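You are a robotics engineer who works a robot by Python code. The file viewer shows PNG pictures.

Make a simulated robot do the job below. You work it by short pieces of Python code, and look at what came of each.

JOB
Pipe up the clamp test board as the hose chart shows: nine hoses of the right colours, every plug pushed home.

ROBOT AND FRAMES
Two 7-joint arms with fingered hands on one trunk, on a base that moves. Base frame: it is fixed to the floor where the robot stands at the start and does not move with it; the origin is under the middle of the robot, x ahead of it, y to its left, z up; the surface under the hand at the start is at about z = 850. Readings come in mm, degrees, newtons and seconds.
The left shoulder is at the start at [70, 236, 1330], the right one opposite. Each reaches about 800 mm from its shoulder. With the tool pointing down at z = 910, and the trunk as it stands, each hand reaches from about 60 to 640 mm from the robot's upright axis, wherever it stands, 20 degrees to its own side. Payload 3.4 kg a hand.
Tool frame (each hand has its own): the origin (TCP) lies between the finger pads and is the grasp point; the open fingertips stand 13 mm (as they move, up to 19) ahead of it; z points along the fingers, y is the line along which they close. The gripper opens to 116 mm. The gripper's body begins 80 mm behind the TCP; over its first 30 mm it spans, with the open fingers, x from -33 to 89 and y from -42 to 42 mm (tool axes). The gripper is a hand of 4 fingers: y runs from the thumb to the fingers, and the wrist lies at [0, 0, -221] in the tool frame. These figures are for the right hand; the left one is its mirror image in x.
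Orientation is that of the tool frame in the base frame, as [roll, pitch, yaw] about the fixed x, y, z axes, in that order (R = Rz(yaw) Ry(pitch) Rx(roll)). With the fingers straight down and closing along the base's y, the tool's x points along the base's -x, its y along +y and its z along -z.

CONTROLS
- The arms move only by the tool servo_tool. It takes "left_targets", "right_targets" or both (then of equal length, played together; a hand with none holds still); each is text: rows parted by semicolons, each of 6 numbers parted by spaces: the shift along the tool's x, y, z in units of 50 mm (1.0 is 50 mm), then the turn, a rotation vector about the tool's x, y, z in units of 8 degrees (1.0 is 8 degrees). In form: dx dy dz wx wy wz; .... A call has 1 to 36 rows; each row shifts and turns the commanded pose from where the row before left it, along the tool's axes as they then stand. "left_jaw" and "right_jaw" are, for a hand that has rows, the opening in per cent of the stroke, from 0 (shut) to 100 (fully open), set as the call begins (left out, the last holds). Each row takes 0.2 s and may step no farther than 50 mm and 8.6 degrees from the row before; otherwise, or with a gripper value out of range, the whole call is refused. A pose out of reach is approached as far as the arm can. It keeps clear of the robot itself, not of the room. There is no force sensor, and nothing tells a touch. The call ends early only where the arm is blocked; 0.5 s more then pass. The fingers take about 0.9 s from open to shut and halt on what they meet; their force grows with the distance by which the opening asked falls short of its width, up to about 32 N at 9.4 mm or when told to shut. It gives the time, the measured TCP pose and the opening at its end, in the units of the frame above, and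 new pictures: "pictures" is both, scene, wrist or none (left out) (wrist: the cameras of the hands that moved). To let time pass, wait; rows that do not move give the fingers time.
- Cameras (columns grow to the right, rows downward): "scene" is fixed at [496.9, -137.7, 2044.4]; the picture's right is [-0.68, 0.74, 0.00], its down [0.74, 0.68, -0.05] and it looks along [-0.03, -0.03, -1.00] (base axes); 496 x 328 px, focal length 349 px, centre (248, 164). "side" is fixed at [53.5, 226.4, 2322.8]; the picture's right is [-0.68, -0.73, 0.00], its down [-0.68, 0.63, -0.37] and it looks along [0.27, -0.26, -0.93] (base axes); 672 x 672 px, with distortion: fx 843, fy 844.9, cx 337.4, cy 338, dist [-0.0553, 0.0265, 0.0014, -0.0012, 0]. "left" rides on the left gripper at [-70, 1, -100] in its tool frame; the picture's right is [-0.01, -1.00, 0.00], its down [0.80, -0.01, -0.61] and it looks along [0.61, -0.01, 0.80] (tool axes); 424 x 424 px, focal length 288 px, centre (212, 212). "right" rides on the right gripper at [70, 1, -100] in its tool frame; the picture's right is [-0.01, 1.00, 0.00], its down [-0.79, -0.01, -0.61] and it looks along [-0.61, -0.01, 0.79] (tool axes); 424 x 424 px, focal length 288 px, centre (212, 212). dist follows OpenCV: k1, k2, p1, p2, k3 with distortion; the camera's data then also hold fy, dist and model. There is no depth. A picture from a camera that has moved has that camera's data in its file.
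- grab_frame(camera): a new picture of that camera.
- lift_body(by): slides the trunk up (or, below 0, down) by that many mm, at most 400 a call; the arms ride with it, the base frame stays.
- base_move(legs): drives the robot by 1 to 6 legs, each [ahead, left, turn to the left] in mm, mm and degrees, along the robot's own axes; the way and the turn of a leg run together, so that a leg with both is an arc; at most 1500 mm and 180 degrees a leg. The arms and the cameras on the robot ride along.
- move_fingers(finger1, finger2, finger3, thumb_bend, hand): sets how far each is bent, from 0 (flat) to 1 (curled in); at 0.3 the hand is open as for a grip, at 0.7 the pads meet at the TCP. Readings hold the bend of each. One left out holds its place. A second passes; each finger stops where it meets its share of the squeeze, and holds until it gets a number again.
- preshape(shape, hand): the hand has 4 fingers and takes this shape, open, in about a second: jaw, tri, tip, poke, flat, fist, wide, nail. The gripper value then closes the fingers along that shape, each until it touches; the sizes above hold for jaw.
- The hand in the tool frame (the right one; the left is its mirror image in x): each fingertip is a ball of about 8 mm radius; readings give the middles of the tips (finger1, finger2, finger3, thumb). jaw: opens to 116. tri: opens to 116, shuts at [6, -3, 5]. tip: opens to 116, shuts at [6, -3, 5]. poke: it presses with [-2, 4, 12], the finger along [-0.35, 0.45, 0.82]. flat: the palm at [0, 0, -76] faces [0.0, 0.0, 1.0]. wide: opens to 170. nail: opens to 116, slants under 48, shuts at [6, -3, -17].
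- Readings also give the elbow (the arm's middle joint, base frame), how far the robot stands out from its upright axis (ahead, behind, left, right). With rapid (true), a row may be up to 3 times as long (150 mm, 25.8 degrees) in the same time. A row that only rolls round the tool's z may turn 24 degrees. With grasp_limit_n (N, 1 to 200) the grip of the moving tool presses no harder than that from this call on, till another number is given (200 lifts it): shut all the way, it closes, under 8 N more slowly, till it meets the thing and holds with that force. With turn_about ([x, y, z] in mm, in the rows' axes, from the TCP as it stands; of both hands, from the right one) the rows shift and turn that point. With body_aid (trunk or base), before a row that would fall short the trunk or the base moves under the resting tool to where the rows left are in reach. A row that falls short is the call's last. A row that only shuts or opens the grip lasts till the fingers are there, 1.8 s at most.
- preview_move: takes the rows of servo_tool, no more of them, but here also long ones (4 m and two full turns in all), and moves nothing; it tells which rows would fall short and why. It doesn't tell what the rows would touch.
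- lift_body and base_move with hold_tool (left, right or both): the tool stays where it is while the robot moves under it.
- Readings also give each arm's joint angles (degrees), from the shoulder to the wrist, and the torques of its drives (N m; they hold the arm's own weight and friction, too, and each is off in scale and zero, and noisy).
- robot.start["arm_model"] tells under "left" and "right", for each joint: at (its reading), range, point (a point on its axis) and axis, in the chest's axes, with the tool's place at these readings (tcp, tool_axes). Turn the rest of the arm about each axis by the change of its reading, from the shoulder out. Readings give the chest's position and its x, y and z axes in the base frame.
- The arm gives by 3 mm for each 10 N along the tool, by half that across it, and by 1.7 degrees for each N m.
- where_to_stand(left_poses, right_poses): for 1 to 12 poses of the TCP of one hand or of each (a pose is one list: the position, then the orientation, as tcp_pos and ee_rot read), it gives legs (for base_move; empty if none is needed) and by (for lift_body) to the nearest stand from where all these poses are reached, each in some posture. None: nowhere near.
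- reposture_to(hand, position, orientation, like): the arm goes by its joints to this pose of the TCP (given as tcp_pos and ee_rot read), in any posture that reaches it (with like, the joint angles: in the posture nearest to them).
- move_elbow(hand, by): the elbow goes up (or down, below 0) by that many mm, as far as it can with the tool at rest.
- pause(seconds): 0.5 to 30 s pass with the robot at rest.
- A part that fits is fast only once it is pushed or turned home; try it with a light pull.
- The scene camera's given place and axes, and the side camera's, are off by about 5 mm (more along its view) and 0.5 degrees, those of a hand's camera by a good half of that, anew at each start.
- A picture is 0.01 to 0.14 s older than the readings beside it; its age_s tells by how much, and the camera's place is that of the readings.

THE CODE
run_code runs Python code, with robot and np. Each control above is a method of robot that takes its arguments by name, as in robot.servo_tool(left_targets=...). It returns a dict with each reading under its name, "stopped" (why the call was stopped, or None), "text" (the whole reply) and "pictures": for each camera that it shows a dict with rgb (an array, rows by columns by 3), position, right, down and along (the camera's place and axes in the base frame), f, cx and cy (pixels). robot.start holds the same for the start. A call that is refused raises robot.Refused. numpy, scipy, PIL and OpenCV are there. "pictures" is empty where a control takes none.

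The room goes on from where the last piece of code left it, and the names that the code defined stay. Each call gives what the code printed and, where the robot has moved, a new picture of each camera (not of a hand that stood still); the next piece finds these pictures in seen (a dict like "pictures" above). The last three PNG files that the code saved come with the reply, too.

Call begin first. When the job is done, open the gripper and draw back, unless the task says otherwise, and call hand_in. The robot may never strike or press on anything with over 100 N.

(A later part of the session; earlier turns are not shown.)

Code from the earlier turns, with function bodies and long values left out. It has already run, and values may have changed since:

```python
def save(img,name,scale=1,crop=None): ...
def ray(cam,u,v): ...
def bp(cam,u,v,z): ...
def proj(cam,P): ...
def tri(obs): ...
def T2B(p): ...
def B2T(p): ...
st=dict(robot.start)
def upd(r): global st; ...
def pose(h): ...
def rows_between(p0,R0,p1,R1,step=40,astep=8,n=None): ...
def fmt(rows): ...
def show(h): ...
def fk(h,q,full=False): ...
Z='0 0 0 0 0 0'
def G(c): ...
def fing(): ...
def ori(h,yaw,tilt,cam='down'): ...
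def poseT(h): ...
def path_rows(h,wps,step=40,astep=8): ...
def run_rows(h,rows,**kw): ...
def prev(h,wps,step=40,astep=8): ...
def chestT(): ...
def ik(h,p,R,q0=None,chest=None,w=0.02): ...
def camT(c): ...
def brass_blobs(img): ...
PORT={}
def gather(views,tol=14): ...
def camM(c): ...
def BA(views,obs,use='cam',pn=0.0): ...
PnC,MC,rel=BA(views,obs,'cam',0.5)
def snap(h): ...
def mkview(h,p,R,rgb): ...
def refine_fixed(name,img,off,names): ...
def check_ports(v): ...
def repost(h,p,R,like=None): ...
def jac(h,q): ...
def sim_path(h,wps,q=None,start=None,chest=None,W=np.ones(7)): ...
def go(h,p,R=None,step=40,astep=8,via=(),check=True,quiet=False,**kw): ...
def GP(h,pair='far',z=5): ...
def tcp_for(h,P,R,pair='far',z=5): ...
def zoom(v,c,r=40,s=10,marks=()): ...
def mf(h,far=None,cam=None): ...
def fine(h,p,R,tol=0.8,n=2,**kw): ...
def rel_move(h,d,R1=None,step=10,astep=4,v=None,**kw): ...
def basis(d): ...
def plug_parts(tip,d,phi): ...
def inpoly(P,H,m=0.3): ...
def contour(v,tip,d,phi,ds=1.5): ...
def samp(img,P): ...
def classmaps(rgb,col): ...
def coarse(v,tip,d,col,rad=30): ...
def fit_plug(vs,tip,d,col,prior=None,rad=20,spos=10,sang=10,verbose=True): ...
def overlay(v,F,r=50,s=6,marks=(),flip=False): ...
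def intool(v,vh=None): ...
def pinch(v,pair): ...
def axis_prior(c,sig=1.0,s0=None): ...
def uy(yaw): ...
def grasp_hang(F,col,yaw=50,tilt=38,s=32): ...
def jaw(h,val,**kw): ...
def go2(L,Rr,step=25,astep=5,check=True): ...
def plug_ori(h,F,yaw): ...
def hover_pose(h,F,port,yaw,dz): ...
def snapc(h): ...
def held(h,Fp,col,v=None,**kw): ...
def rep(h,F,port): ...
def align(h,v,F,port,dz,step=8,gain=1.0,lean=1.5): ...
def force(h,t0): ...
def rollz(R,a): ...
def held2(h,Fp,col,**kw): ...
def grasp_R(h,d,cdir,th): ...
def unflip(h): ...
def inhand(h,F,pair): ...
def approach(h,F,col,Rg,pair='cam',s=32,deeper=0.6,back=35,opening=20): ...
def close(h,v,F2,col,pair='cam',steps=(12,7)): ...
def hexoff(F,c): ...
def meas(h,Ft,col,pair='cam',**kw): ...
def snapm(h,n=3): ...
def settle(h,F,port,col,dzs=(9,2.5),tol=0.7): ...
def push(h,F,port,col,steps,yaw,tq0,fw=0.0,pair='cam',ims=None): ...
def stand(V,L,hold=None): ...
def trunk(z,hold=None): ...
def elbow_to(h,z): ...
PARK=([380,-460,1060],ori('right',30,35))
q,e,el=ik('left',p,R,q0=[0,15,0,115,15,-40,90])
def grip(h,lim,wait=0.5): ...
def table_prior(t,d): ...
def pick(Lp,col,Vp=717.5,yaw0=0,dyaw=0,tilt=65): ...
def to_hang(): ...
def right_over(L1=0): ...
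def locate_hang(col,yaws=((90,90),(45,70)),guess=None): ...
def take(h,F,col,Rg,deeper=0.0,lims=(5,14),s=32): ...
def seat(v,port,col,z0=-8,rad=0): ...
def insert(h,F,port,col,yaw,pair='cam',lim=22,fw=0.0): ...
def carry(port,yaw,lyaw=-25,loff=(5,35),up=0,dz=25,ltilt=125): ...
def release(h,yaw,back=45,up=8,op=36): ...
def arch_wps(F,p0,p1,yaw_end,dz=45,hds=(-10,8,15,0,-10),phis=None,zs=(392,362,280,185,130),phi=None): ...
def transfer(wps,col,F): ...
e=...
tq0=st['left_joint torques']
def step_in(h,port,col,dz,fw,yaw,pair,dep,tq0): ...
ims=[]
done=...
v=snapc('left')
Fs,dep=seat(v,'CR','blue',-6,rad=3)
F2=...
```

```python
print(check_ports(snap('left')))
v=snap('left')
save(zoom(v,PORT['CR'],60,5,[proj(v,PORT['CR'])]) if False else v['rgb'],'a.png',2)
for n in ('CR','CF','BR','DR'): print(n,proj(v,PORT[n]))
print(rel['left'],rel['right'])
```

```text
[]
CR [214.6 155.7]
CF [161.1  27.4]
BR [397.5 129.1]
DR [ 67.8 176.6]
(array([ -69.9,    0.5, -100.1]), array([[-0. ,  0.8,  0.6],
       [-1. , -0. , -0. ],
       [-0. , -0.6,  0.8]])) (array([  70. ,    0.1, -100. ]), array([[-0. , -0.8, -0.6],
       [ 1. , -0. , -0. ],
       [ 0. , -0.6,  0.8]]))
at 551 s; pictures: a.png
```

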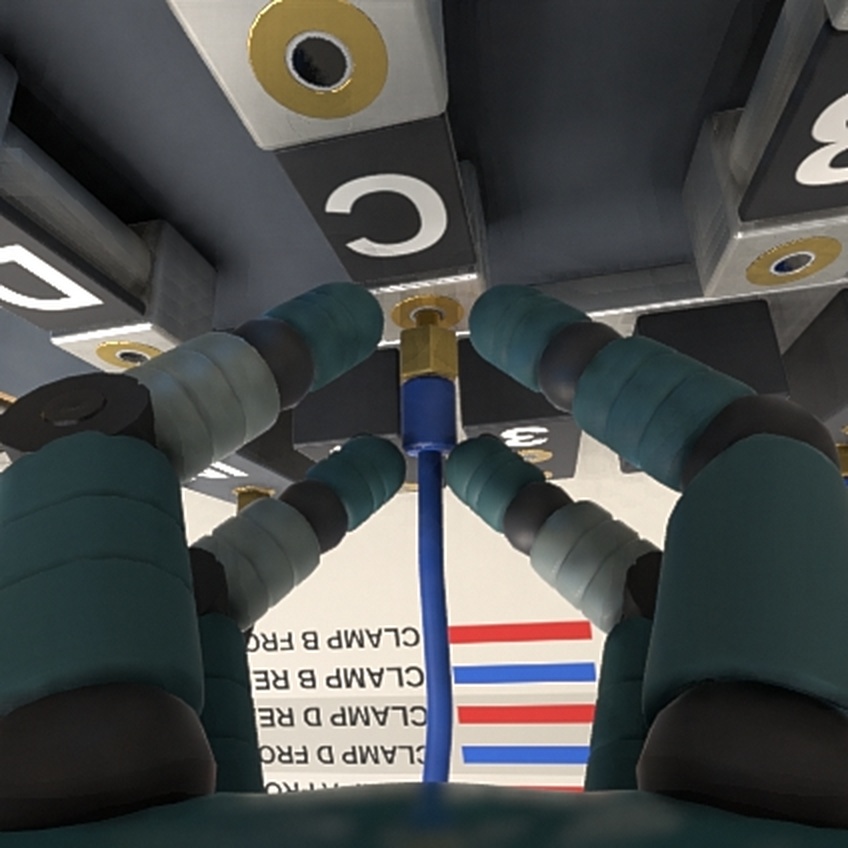

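```python
F=dict(tip=PORT['CR']+[0,0,-4.5],d=np.array([0,0,-1.]))
Rg=grasp_R('left',F['d'],-uy(-12),35)
v,F2=approach('left',F,'blue',Rg,deeper=0.3,opening=23,back=30)
print(F2['tip']-PORT['CR'],np.degrees(F2['d'][:2]),check_ports(v))
w,Ft=meas('left',dict(tip=v['R'].T@(F2['tip']-v['p']),d=v['R'].T@F2['d']),'blue',sang=1.5)
save(overlay(intool(w),Ft,70,5,flip=True),'a.png')
```

```text
offset along 0.4 toward cam 0.5 y 1.8 [1.14]
  offset along -0.2 toward cam 0.8 y 0.3 [1.14]
  offset along 0.1 toward cam 0.6 y 0.4 [1.14]
[-0.1  0.4 -4.3] [3.1 0.8] [('DR', [-1.3, 0.2])]
  in hand: s 33.2  beyond pads -3.2  y -0.5  th 33.0  side lean -1.5  width 26.9 sc [1.15]
     hex 6
at 554 s; pictures: scene, left, side, a.png
```

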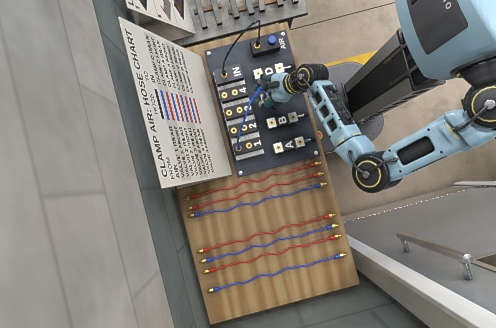

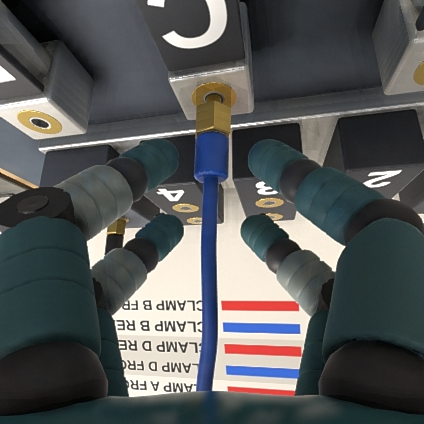

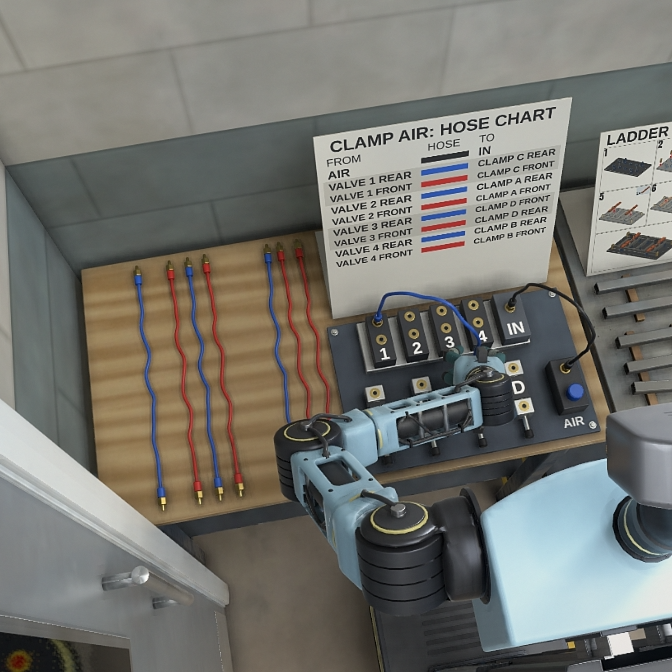

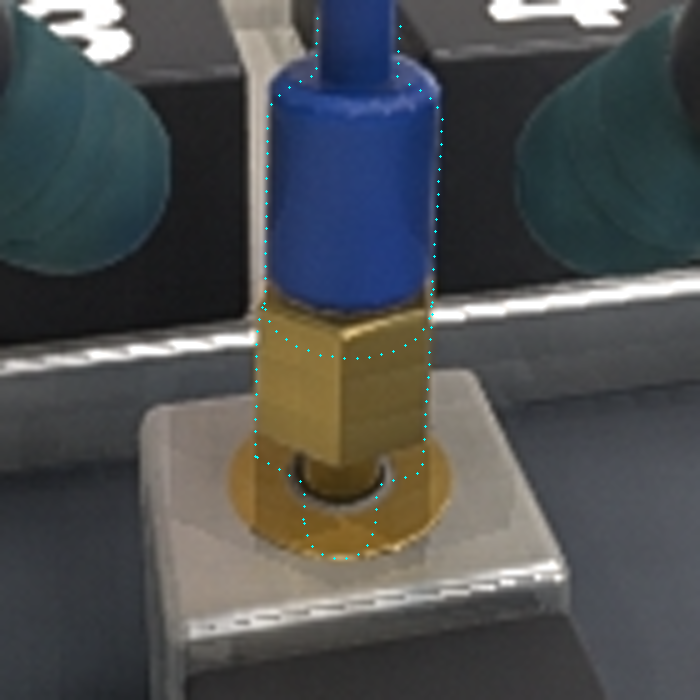

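```python
def standing(v,port,col,z0=-5,sang=6):
    P=PORT[port]
    def pr(t,d): return np.r_[(t-d*(t[2]-P[2])/d[2]-P)[:2]/0.4]
    best=None
    for z in (z0-2,z0,z0+2):
        F=fit_plug([v],P+[0,0,z],[0,0,-1],col,pr,rad=0,spos=6,sang=sang,nostem=True)
        print('   ',z,F['tip']-P,np.degrees(F['d'][:2]),F.get('cost'),F.keys() if best is None else '')
        if best is None or F.get('cost',0)<best.get('cost',0): best=F
    return best
v=snapc('left');print(v['cp']);Fs=standing(v,'CR','blue')
Ft=dict(tip=v['R'].T@(Fs['tip']-v['p']),d=v['R'].T@Fs['d'],sc=[]);inhand('left',Ft,'cam')
Fq,dep=seat(v,'CR','blue',-4);print(dep)
Ft=dict(tip=v['R'].T@(Fq['tip']-v['p']),d=v['R'].T@Fq['d'],sc=[]);inhand('left',Ft,'cam')
save(np.hstack([overlay(v,Fs,70,5,[proj(v,PORT['CR'])],flip=True),overlay(v,Fq,70,5,flip=True)]),'a.png')
```

```text
[('DR', [-1.2, 0.2])]
    -7 [-0.4  0.4 -5.6] [-5.3  2. ] None dict_keys(['tip', 'd', 'phi', 'sc'])
    -5 [-0.4  0.4 -5.5] [-5.2  2.1] None 
    -3 [-0.4  0.4 -5.6] [-5.2  2.1] None 
  in hand: s 33.1  beyond pads 2.5  y -0.4  th 40.8  side lean -0.9  width 26.9 sc []
4.61253111502981
  in hand: s 32.2  beyond pads 0.7  y -0.4  th 36.4  side lean -0.9  width 26.9 sc []
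at 554 s; pictures: a.png
```

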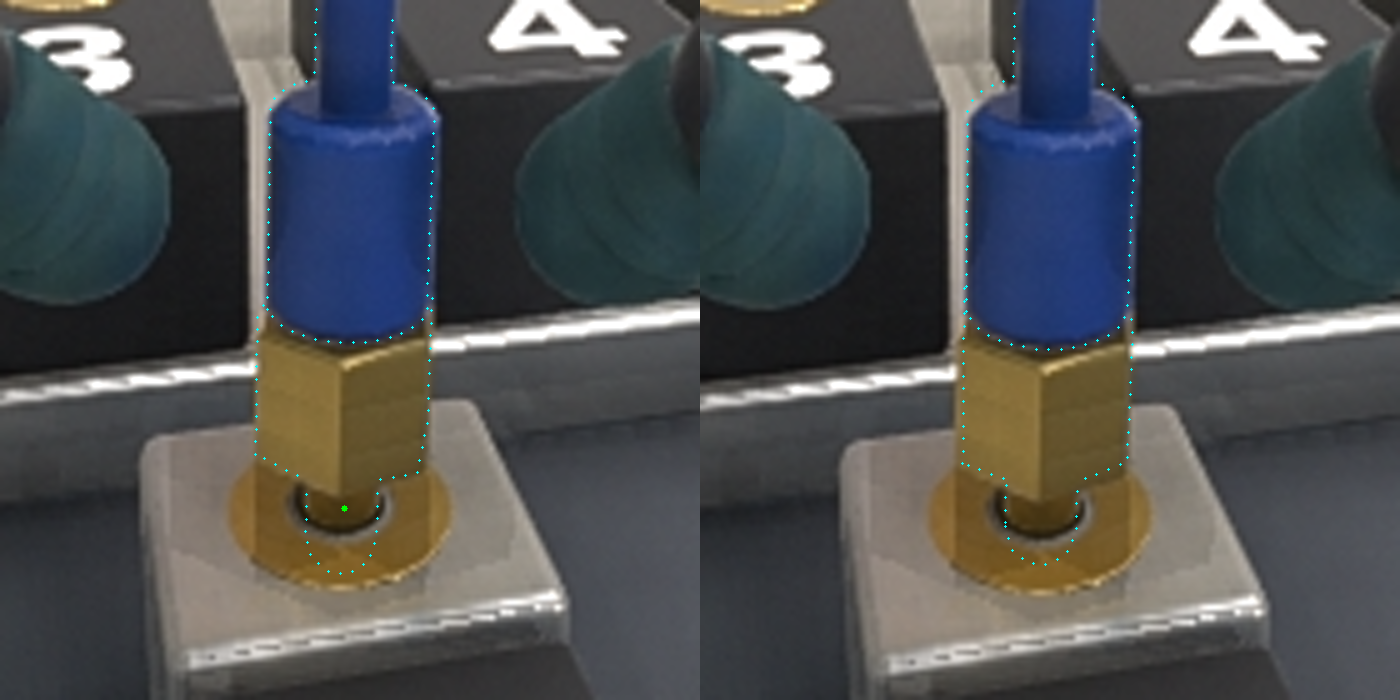

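```python
rel_move('left',1.2*uy(-12),step=2)
tq0=st['left_joint torques'];dep=4.6;ims=[]
for lim in (5,14):
    grip('left',lim);dep,o,f,im=step_in('left','CR','blue',0,0,-12,'cam',dep,tq0);ims.append(im)
save(np.hstack(ims),'a.png')
```

```text
grip 5 [0.66, 0.71, 0.71, 0.67] [[-19.0, 12.9, 4.8], [19.3, 6.0, 4.1], [19.6, -6.3, 4.2], [-19.3, -12.9, 4.1]]
  depth 4.4 F [ 0.6 -0.4 -0.4] [[-19.0, 12.9, 4.8], [-19.3, -12.9, 4.1]]  in hand: s 31.3  beyond pads -0.5  y -0.5  th 36.1  side lean -1.4  width 5.7 sc []
  grip 14 [0.67, 0.71, 0.72, 0.67] [[-19.3, 12.1, 3.2], [18.8, 4.7, 3.7], [18.8, -5.1, 2.8], [-19.3, -11.2, 3.7]]
  depth 4.6 F [ 1.1 -1.  -1.9] [[-19.3, 12.1, 3.2], [-19.3, -11.2, 3.7]]  in hand: s 32.0  beyond pads 0.2  y -0.5  th 36.0  side lean -1.5  width 6.1 sc []
at 558 s; pictures: scene, left, side, a.png
```

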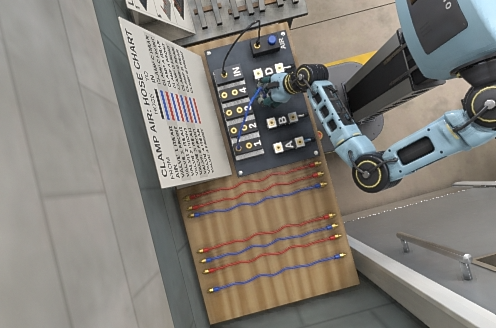

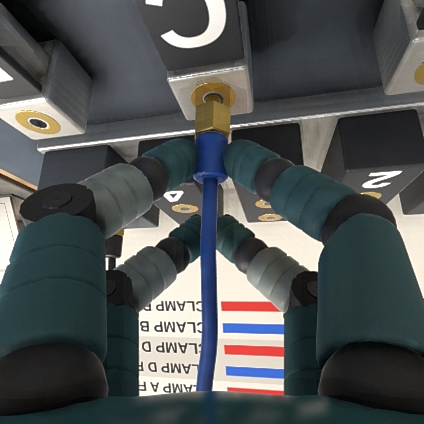

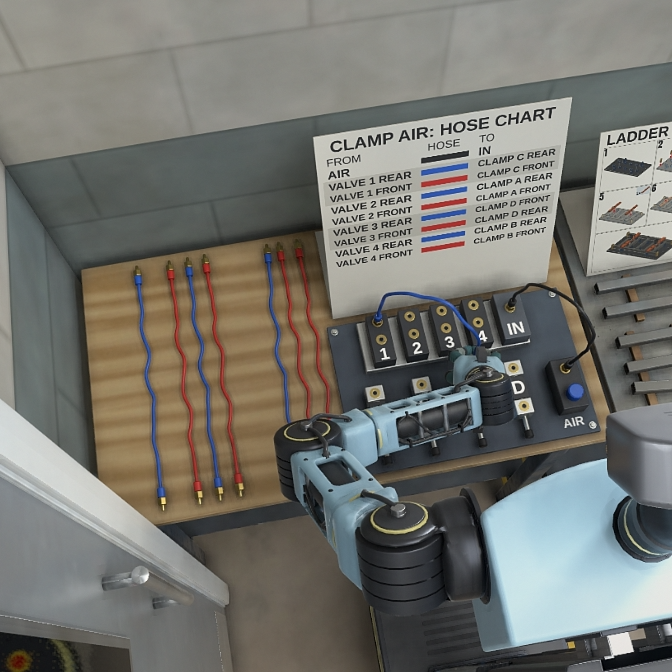

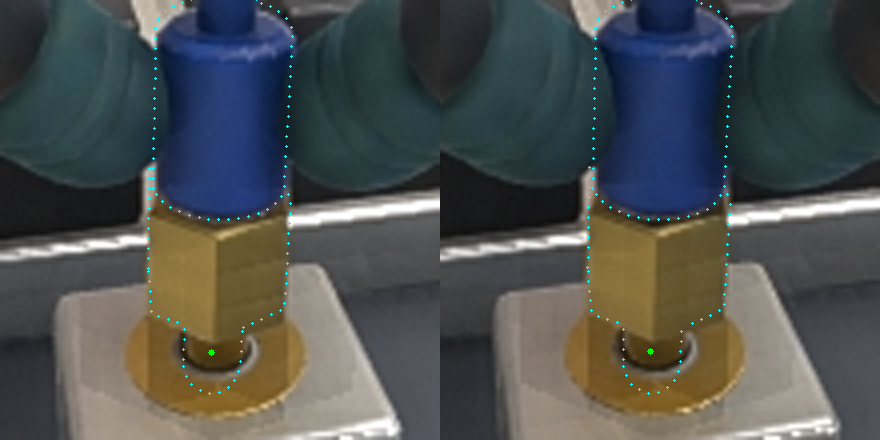

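```python
upd(robot.servo_tool(left_targets=Z,grasp_limit_n=22))
ims=[];done=0
for i in range(8):
    dep,o,f,im=step_in('left','CR','blue',2.5,0,-12,'cam',dep,tq0);ims.append(im)
    if dep>9.2: done+=1
    if done>=2 or abs(o)>6 or np.linalg.norm(f)>27: break
save(np.hstack(ims[-4:]),'a.png')
```

```text
depth 4.4 F [-0.   0.1  3.3] [[-19.3, 12.1, 3.2], [-19.3, -11.2, 3.7]]  in hand: s 31.2  beyond pads 0.1  y -0.0  th 36.1  side lean -1.0  width 6.2 sc []
  depth 3.9 F [-0.6  0.8  9.2] [[-19.3, 12.1, 3.2], [-18.8, -11.4, 4.1]]  in hand: s 31.0  beyond pads 0.3  y 0.1  th 36.0  side lean -0.7  width 6.2 sc []
  depth 4.2 F [-0.3  0.7 13.3] [[-19.3, 12.1, 3.2], [-17.8, -10.2, 4.1]]  in hand: s 30.2  beyond pads -0.8  y -0.2  th 35.6  side lean -1.1  width 6.5 sc []
  depth 5.5 F [-1.1  1.6 16.5] [[-19.3, 12.1, 3.2], [-17.8, -10.2, 4.1]]  in hand: s 30.4  beyond pads -0.3  y -0.4  th 36.0  side lean -1.7  width 6.6 sc []
  depth 10.7 F [ 0.1  0.  10.9] [[-19.3, 12.1, 3.2], [-17.8, -10.2, 4.1]]  in hand: s 32.2  beyond pads 2.7  y -0.2  th 35.5  side lean -1.2  width 6.6 sc []
  depth 9.7 F [-1.9  1.8 16.7] [[-19.3, 12.1, 3.2], [-17.8, -10.2, 4.1]]  in hand: s 31.4  beyond pads 1.2  y -0.0  th 35.6  side lean -0.8  width 6.6 sc []
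at 563 s; pictures: scene, left, side, a.png
```

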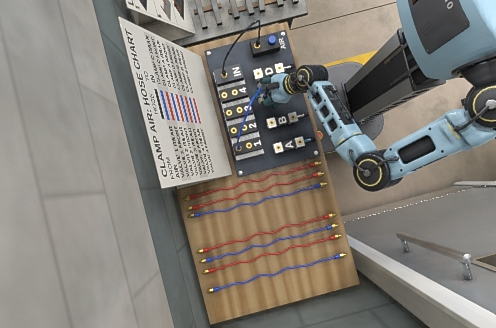

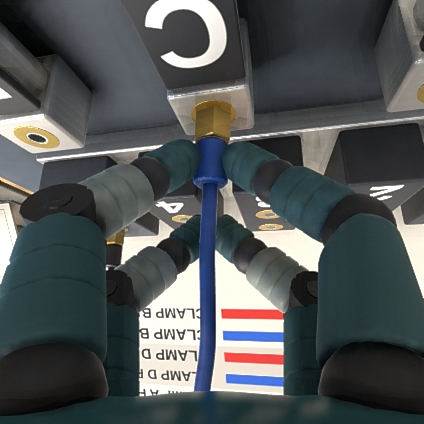

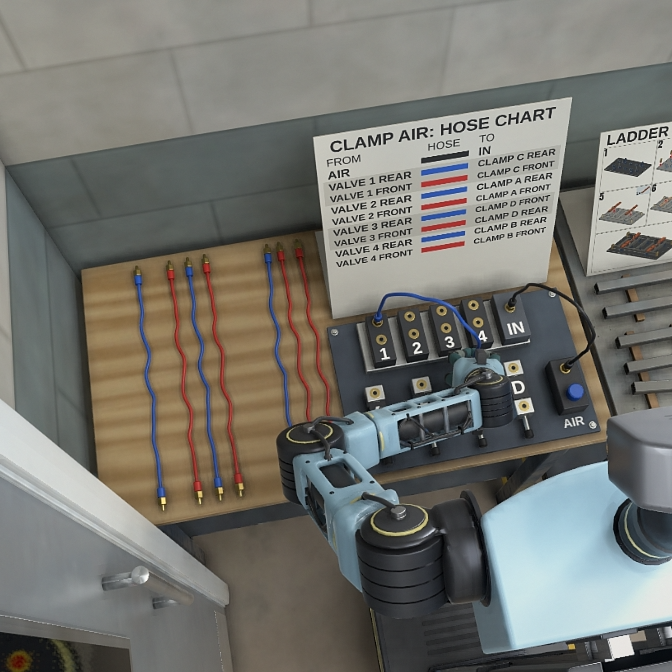

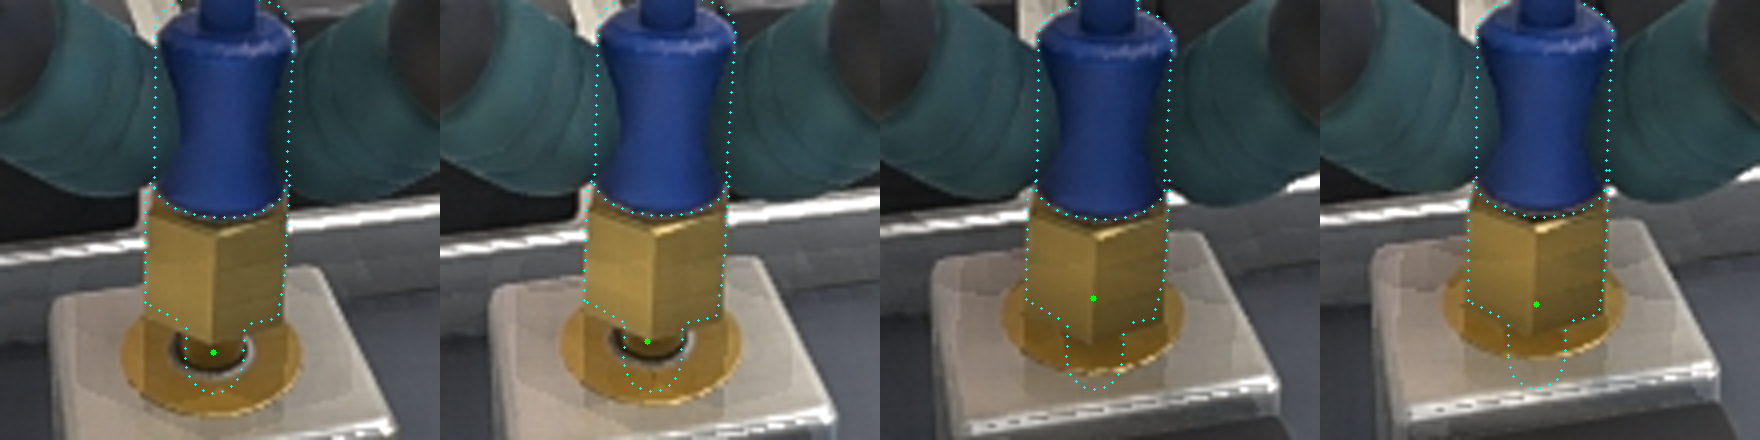

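```python
from scipy.ndimage import map_coordinates,gaussian_filter
from scipy.optimize import least_squares
RING=10.0
def ringfix(v,port,fitr=False,arc=105,verbose=False):
    "shift the view so that the outline of the port's brass ring lies where it should"
    P=PORT[port];im=v['rgb'].astype(float);y=gaussian_filter((im[...,0]-im[...,2])/(im.sum(2)+30),0.6)
    c=v['position']-P;a0=np.arctan2(c[1],c[0]);off=np.zeros(2);r0=RING
    for it,w in enumerate((3.0,1.5)):
        pts=[];ws=[]
        for a in a0+np.radians(np.linspace(-arc,arc,43)):
            u=np.array([np.cos(a),np.sin(a),0]);rs=np.arange(r0-w,r0+w+.01,0.1)
            Q=P+np.r_[off,0]+rs[:,None]*u;px=np.array([proj(v,q) for q in Q])
            if px.min()<2 or px.max()>421: continue
            s=map_coordinates(y,[px[:,1]-.5,px[:,0]-.5],order=1);g=-(s[6:]-s[:-6]);k=np.argmax(g)
            if g[k]>0.04 and s[k]>0.13 and s[min(k+10,len(s)-1)]<0.12: pts.append(Q[k+3][:2]-P[:2]);ws.append(g[k])
        if len(pts)<12: return v,None
        pts=np.array(pts)
        f=lambda x: np.linalg.norm(pts-x[:2],axis=1)-(x[2] if fitr else RING)
        o=least_squares(f,np.r_[off,r0],loss='soft_l1',f_scale=0.15);off=o.x[:2];r0=o.x[2] if fitr else RING
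    if verbose: print('ring',off,r0,len(pts),np.median(abs(o.fun)).round(2))
    w=dict(v);w['p']=v['p']-np.r_[off,0];w['position']=v['position']-np.r_[off,0];return w,off
v=snap('left');ringfix(v,'CR',True,verbose=True);ringfix(v,'DR',True,arc=170,verbose=True)
w,off=ringfix(v,'CR',verbose=True);Fs,dep=seat(w,'CR','blue',-11);print(dep)
circ=[proj(w,PORT['CR']+RING*uy(a)) for a in range(0,360,20)]
ims=[overlay(w,Fs,55,5,circ,flip=True)]
for dz in (5.5,2.5):
    rel_move('left',[0,0,dz],step=2);v=snap('left');w,off=ringfix(v,'CR',verbose=True);Fs,dep=seat(w,'CR','blue',-11);print(dep,force('left',tq0));ims.append(overlay(w,Fs,55,5,flip=True))
save(np.hstack(ims),'a.png')
```

```text
ring [1.2 0.1] 9.438976981894927 29 0.08
ring [ 1.7 -1.4] 9.412441722388738 23 0.08
ring [2.2 0. ] 10.0 30 0.33
10.608060024610381
ring [1.7 0.4] 10.0 32 0.34
11.244509795816157 [-1.2 -0.5  5.1]
ring [ 1.3 -0.4] 10.0 33 0.4
11.228047422321879 [-0.6 -1.8 -1.5]
at 565 s; pictures: scene, side, a.png
```

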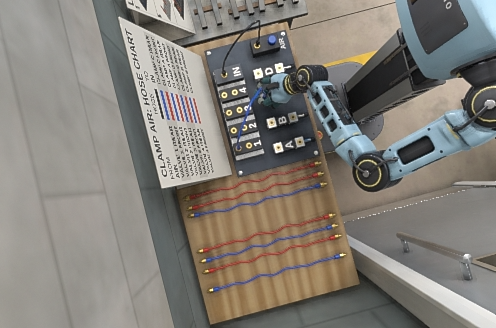

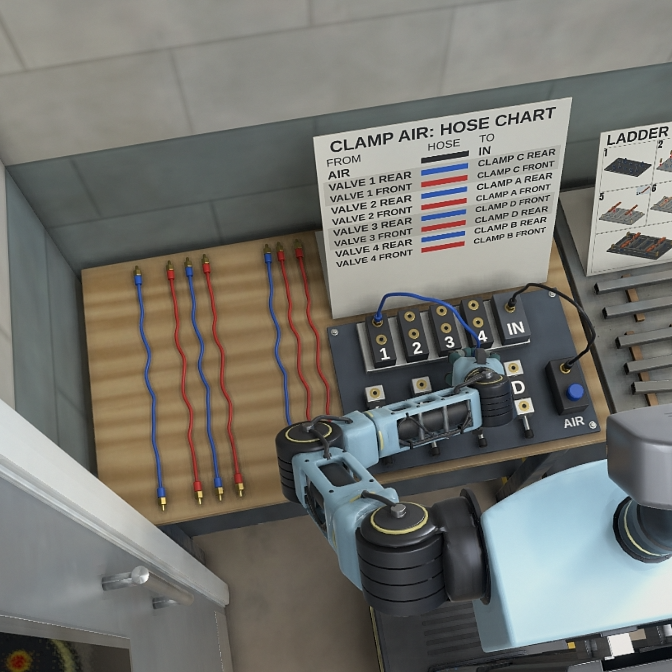

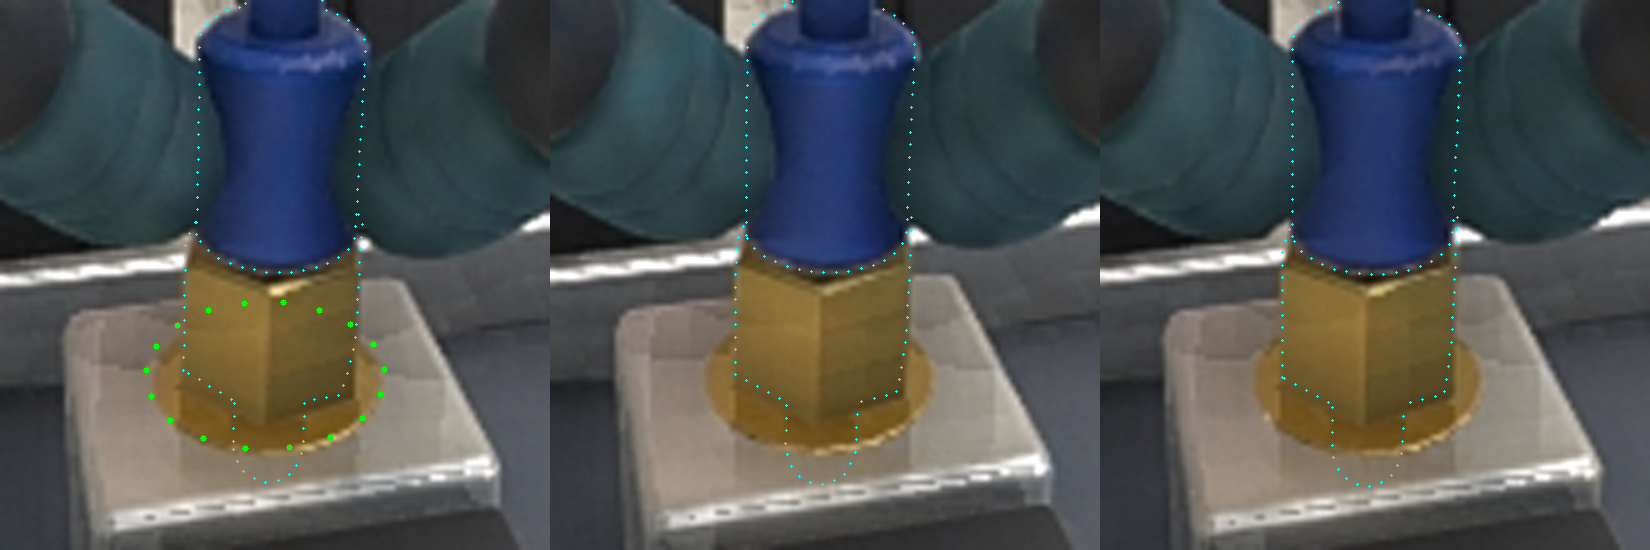

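```python
RING=9.45
def depth(h,port,col,z0=-11):
    v=snap(h);w,off=ringfix(v,port)
    if off is None: w=snapc(h)
    Fs,dep=seat(w,port,col,z0);return dep,w,Fs
d,w,Fs=depth('left','CR','blue');print(d)
rel_move('left',[0,0,2.5],step=2);d,w,Fs=depth('left','CR','blue');print('pull',d,force('left',tq0));ims=[overlay(w,Fs,55,5,flip=True)]
rel_move('left',[0,0,-3],step=2)
upd(robot.servo_tool(left_targets=Z,left_jaw=25,grasp_limit_n=200))
d,w,Fs=depth('left','CR','blue');print('free',d);ims.append(overlay(w,Fs,55,5,flip=True))
upd(robot.servo_tool(left_targets=Z,left_jaw=36))
p,R=poseT('left');go('left',p-55*uy(-12)+[0,0,10],None,step=12)
d,w,Fs=depth('left','CR','blue');print('back',d);ims.append(overlay(w,Fs,55,5,flip=True))
save(np.hstack(ims),'a.png');show('left')
```

```text
10.833705461152135
pull 10.201872008527289 [-2.1 -1.3 -5.3]
free 10.326061868936563
back 10.687884057260703
left T [328.4 -81.5 938.9] x [0.8, -0.17, 0.58] z [0.56, -0.12, -0.82] w 42.1 q [36.9, 27.2, -94.6, 105.4, -0.5, -71.7, -4.9] elb [ 170.7  236.7 1207.1]
at 571 s; pictures: scene, left, side, a.png
```

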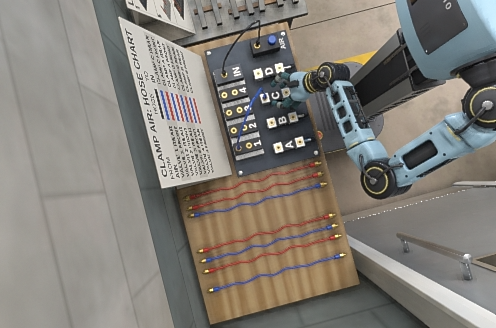

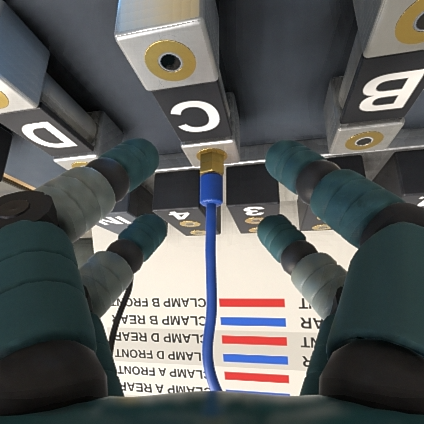

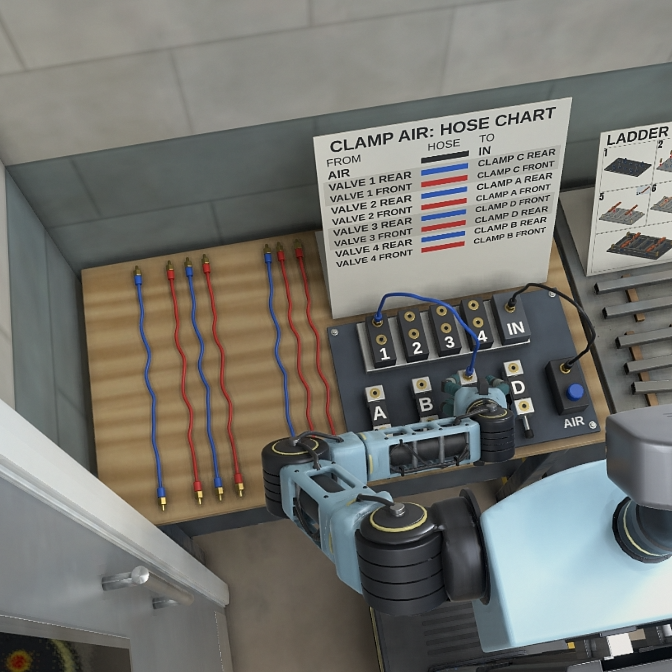

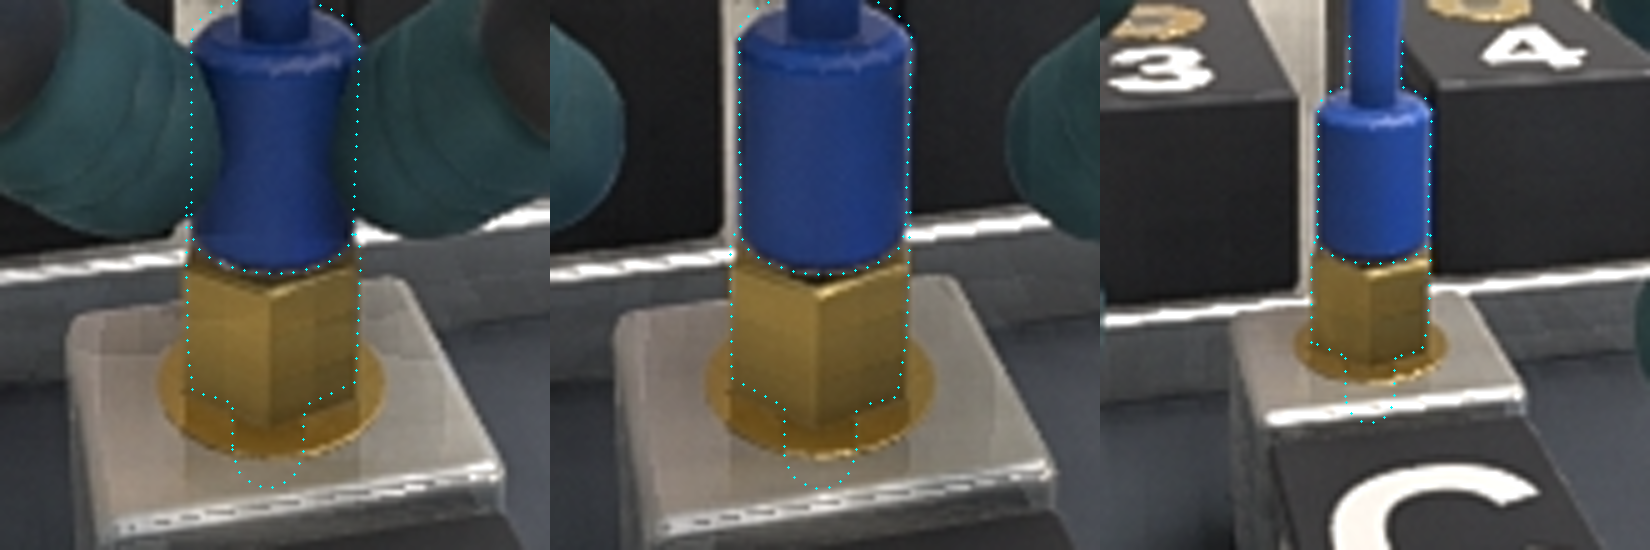

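```python
go('left',[290,-60,1130],ori('left',-10,40),via=[([300,-75,1000],None)],step=25)
go('right',*PARK);elbow_to('right',1200);show('right')
stand(-50,-163,'right');show('left')
elbow_to('left',1190)
go('left',[470,165,1160],ori('left',0,50),via=[([330,100,1160],ori('left',0,45))],step=30);show('left')
q,e,el=ik('left',[470,165,1160],ori('left',0,70,'up'),q0=[0,15,0,115,15,-40,90]);print(q,e,el)
```

```text
right T [ 381.3 -460.2 1062.8] x [-0.71, -0.41, -0.57] z [0.49, 0.29, -0.82] w 40.0 q [88.8, 93.5, -120.4, 115.5, 81.1, -27.1, -99.3] elb [  18.  -609.5 1396.9]
stand [ -50.7 -164.2 1405.7]
left T [ 293.4 -123.7 1130.4] x [0.75, -0.14, 0.64] z [0.63, -0.11, -0.77] w 42.1 q [45.0, 33.0, -85.3, 142.8, 8.5, -103.9, -8.5] elb [ 196.3  192.6 1236. ]
Traceback (most recent call last):
  File "code96", line 5, in <module>
    go('left',[470,165,1160],ori('left',0,50),via=[([330,100,1160],ori('left',0,45))],step=30);show('left')
    ~~^^^^^^^^^^^^^^^^^^^^^^^^^^^^^^^^^^^^^^^^^^^^^^^^^^^^^^^^^^^^^^^^^^^^^^^^^^^^^^^^^^^^^^^^
  File "code20", line 11, in go
    if 'would fall short' in t: raise RuntimeError(t.split('\n')[0])
                                ^^^^^^^^^^^^^^^^^^^^^^^^^^^^^^^^^^^^
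RuntimeError: left hand would fall short: row 1, 2, 3, 4, 5, 6, 7, 8 (row 1: joint 4 at its end (1 is at the shoulder); short by 19.0 mm and 1.0 degrees; another posture of the arm reaches the last pose; with body_aid the robot looks for a place from which the rows are in reach)
at 581 s; pictures: scene, right, left, side
```

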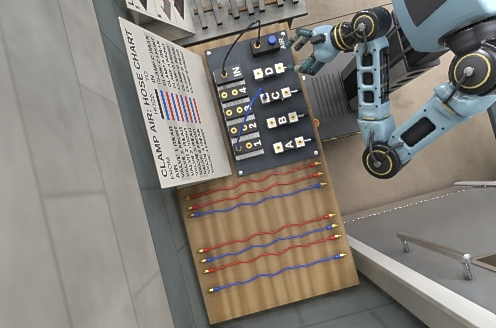

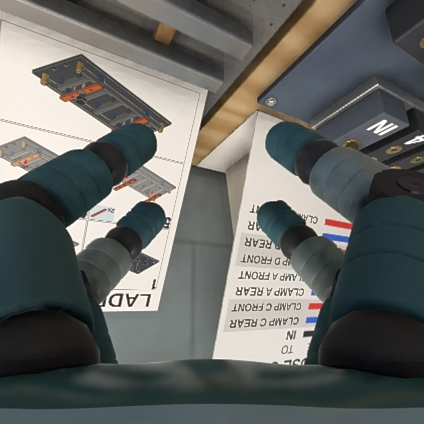

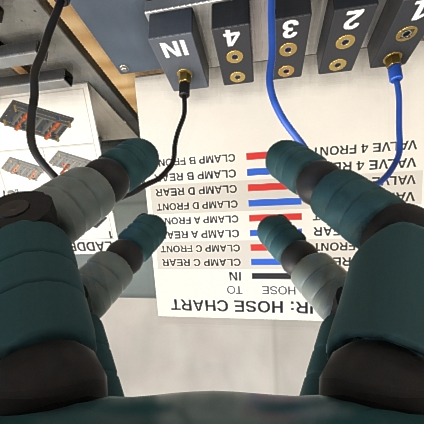

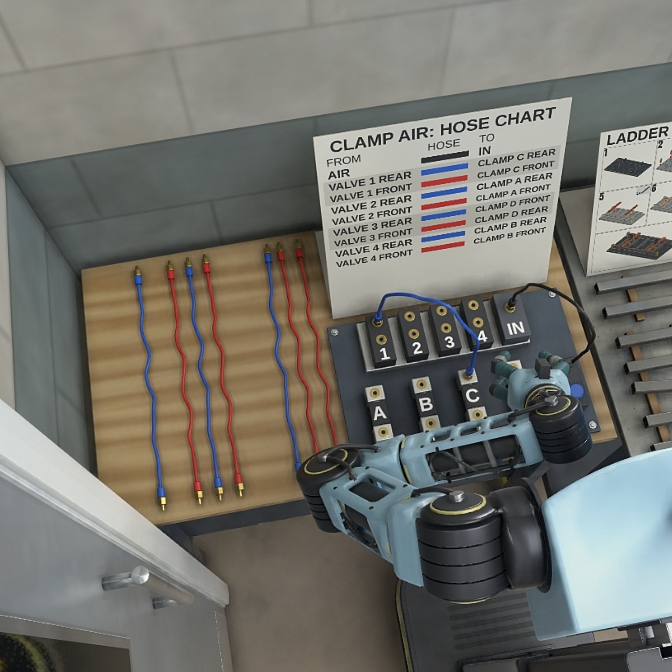

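```python
go('left',[470,165,1165],ori('left',0,50),via=[([400,-100,1165],ori('left',-5,42))],step=30);show('left')
elbow_to('left',1190);show('left')
q,e,el=ik('left',[470,165,1165],ori('left',0,70,'up'),q0=[0,15,0,115,15,-40,90]);print(q,e,el)
show('right')
for q0 in ([20,30,-30,110,20,-50,-60],[10,40,-20,110,0,-40,-90]):
    print(ik('right',*PARK,q0=q0))
```

```text
left T [ 469.5  169.6 1165.2] x [0.64, 0.0, 0.77] z [0.77, -0.0, -0.64] w 42.2 q [18.6, 84.6, -38.1, 126.4, 28.6, -45.5, -25.2] elb [  57.6  342.2 1378.8]
left T [ 468.8  167.  1164.9] x [0.64, 0.0, 0.77] z [0.77, -0.0, -0.64] w 42.2 q [-7.1, 35.8, 7.6, 126.5, 26.9, -67.9, -73.0] elb [  20.5  236.3 1194.2]
[-17.3  17.1  13.  126.   20.6 -40.7  90.7] 0.003869401029703931 [ -31.5  157.  1158.5]
right T [ 381.6 -460.8 1062.5] x [-0.71, -0.41, -0.57] z [0.49, 0.29, -0.82] w 40.0 q [88.0, 86.6, -122.1, 122.2, 57.5, -28.0, -70.6] elb [  52.2 -670.1 1399. ]
(array([  5.7,  84. , -37.7, 121.6,  57.9, -32.4, -75.8]), 0.022617765453750393, array([  38.1, -672.7, 1371.1]))
(array([-20.2,  50.9,   3.4, 121.6,  54.2, -58.5, -99.9]), 0.016597983052955245, array([ -20.6, -615.3, 1244. ]))
at 586 s; pictures: scene, left, side
```

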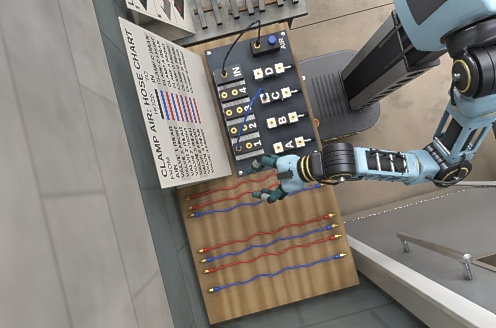

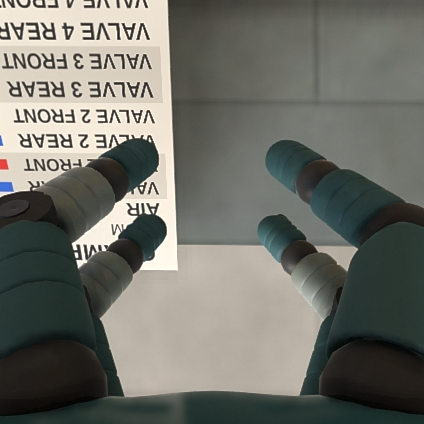

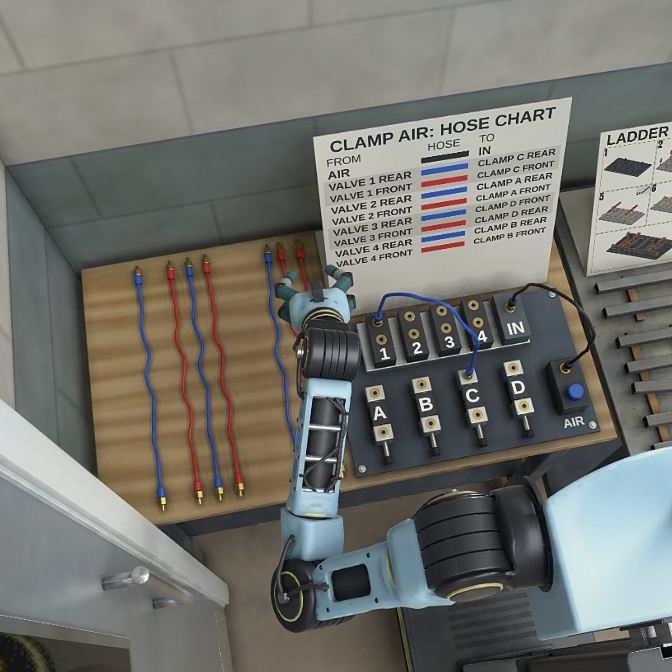

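```python
repost('left',[470,165,1165],ori('left',0,70,'up'),q)
elbow_to('right',1220);show('right')
stand(10,-45,'right');trunk(1232,'right');show('left');show('right')
print(prev('left',[([640,207,950],ori('left',0,65,'up'))]))
```

```text
left T [ 470.3  166.6 1165.1] x [-0.35, 0.0, -0.94] z [0.94, -0.0, -0.35] w 42.2 q [-17.6, 16.5, 13.3, 126.7, 20.8, -41.4, 90.1] elb [ -29.8  156.  1156.8]
right T [ 383.1 -460.9 1062.9] x [-0.71, -0.41, -0.57] z [0.49, 0.29, -0.82] w 40.0 q [-20.6, 65.8, -2.3, 121.9, 58.1, -48.0, -90.9] elb [  -2.9 -648.8 1300.5]
stand [   8.9  -46.7 1415.2]
left T [528.7 285.8 982.9] x [-0.34, -0.0, -0.94] z [0.94, 0.0, -0.34] w 42.2 q [-17.8, 16.5, 13.1, 126.2, 20.8, -40.3, 90.1] elb [ 25.1 271.7 976.1]
right T [ 380.6 -460.3 1063.9] x [-0.71, -0.41, -0.57] z [0.49, 0.28, -0.82] w 40.0 q [-52.0, 57.4, 67.4, 126.8, 93.9, -77.8, -113.2] elb [ -16.9 -524.2 1146.5]
every row is in reach
left fingertips at the last pose, as now bent (base frame): [[676.0, -160.0, 964.0], [663.0, -152.0, 930.0], [631.0, -200.0, 930.0], [644.0, -207.0, 965.0]]
at 598 s; pictures: scene, left, side
```

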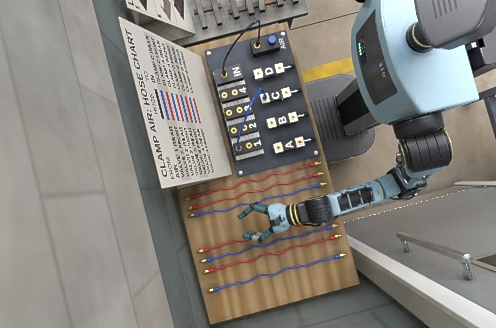

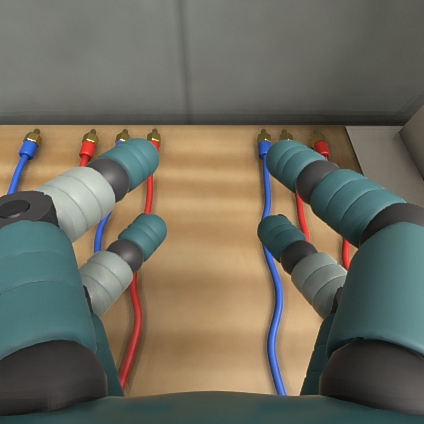

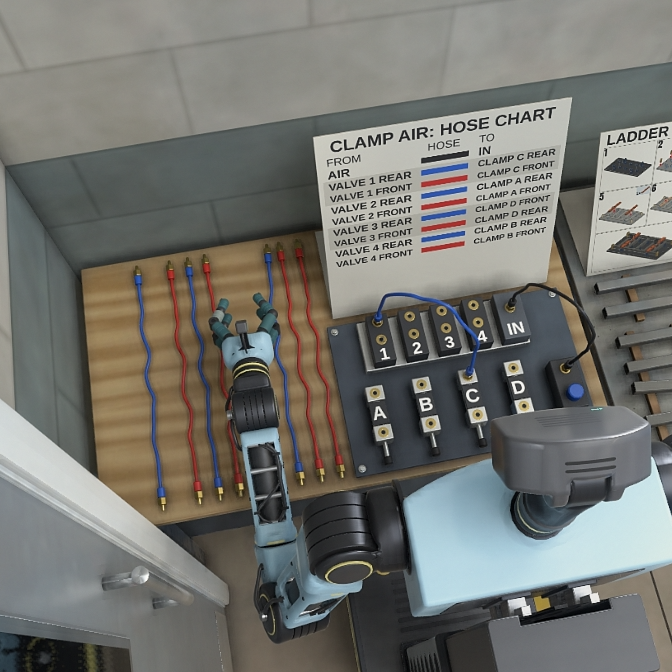

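```python
v=snap('left')
for px in ((37,131),(92,131),(125,131),(155,131),(263,131),(286,131),(317,131)): print(bp(v,*px,857.2))
FL,ims=pick(203,'red');show('left')
save(ims[0],'a.png')
```

```text
[712.7 483.4 857.2]
[713.8 421.7 857.2]
[714.5 384.5 857.2]
[715.2 350.6 857.2]
[717.4 227.8 857.2]
[717.9 201.5 857.2]
[718.5 166.  857.2]
  fingers [0.48, 0.63, 0.62, 0.48] [[-18.4, 38.8, 4.5], [19.6, 18.6, 4.1], [18.4, -18.6, 4.9], [-19.3, -40.1, 4.5]]
plug [719. 203. 857.] 0.7 [1.32]
  err [ 0.2 -0.7  0.1]
  in hand: s 32.9  beyond pads 3.1  y -0.5  th 26.6  side lean 0.3  width 64.5 sc [1.26]
     hex 4
left T [691.3 204.3 877.6] x [-0.42, -0.0, -0.91] z [0.91, 0.01, -0.42] w 64.5 q [16.3, 2.7, -0.4, 77.7, 1.2, -28.8, 91.7] elb [184.  201.  974.3]
at 604 s; pictures: scene, left, side, a.png
```

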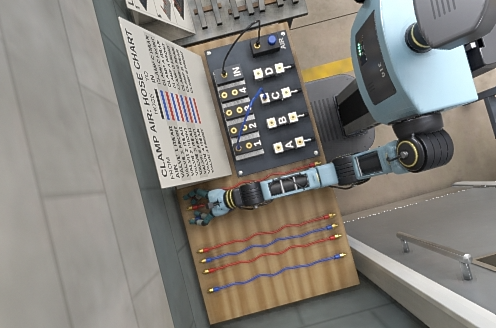

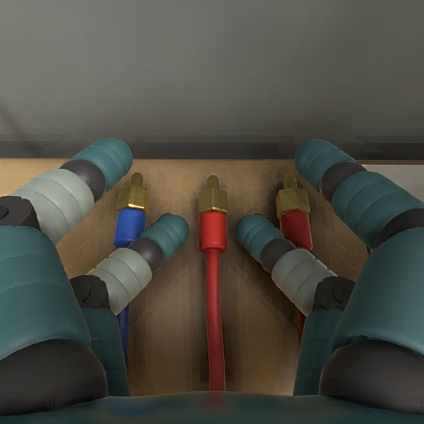

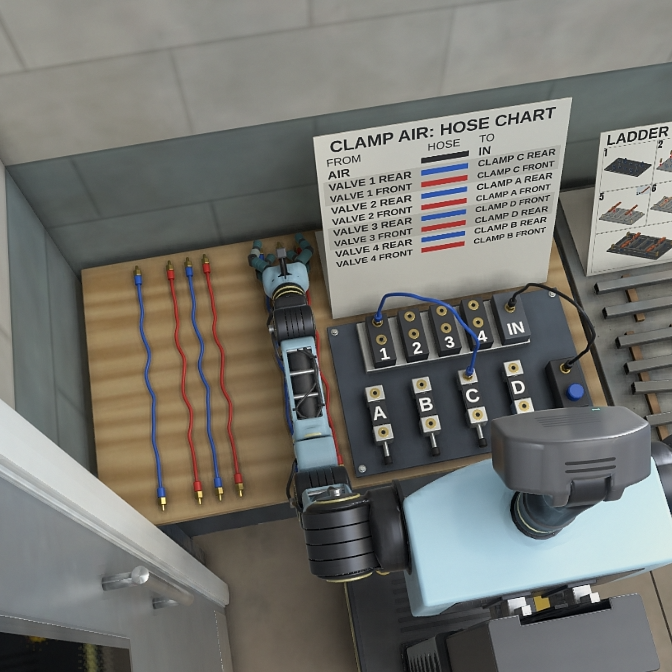

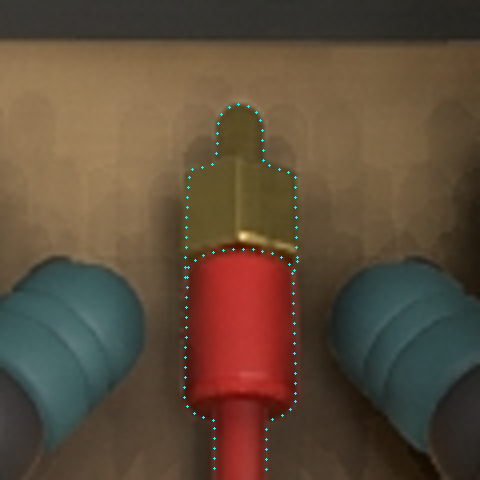

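```python
tq0=st['left_joint torques']
for i in range(2):
    rel_move('left',[0,0,-1.0],step=2);w,FL=meas('left',FL,'red','far',sang=1.5);print(force('left',tq0),poseT('left')[0])
grip('left',5);w,FL=meas('left',FL,'red','far',sang=1.5);ims=[overlay(intool(w),FL,60,4)]
grip('left',20);w,FL=meas('left',FL,'red','far',sang=1.5);ims.append(overlay(intool(w),FL,60,4))
save(np.hstack(ims),'a.png')
```

```text
in hand: s 32.7  beyond pads 2.8  y -0.1  th 26.8  side lean 0.1  width 64.5 sc [1.28]
     hex -8
[-5.3  0.8  3.1] [690.3 203.3 877.8]
  in hand: s 32.7  beyond pads 2.8  y 0.2  th 26.9  side lean 0.2  width 64.5 sc [1.29]
     hex -11
[-0.8 -0.1  3.1] [690.3 203.  877.8]
  grip 5 [0.7, 0.68, 0.66, 0.7] [[-19.0, 8.8, 4.7], [19.3, 11.1, 4.1], [18.8, -14.8, 5.1], [-18.7, -3.4, 4.8]]
  in hand: s 32.9  beyond pads 4.4  y -2.2  th 27.4  side lean -0.5  width 0.1 sc [1.2]
     hex -15
  grip 20 [0.7, 0.69, 0.66, 0.7] [[-18.5, 7.9, 4.4], [19.0, 10.9, 4.4], [19.0, -13.4, 5.7], [-19.2, -2.1, 4.3]]
  in hand: s 32.1  beyond pads 4.1  y -2.3  th 27.9  side lean -0.3  width 0.1 sc [1.13]
     hex -15
at 609 s; pictures: scene, left, side, a.png
```

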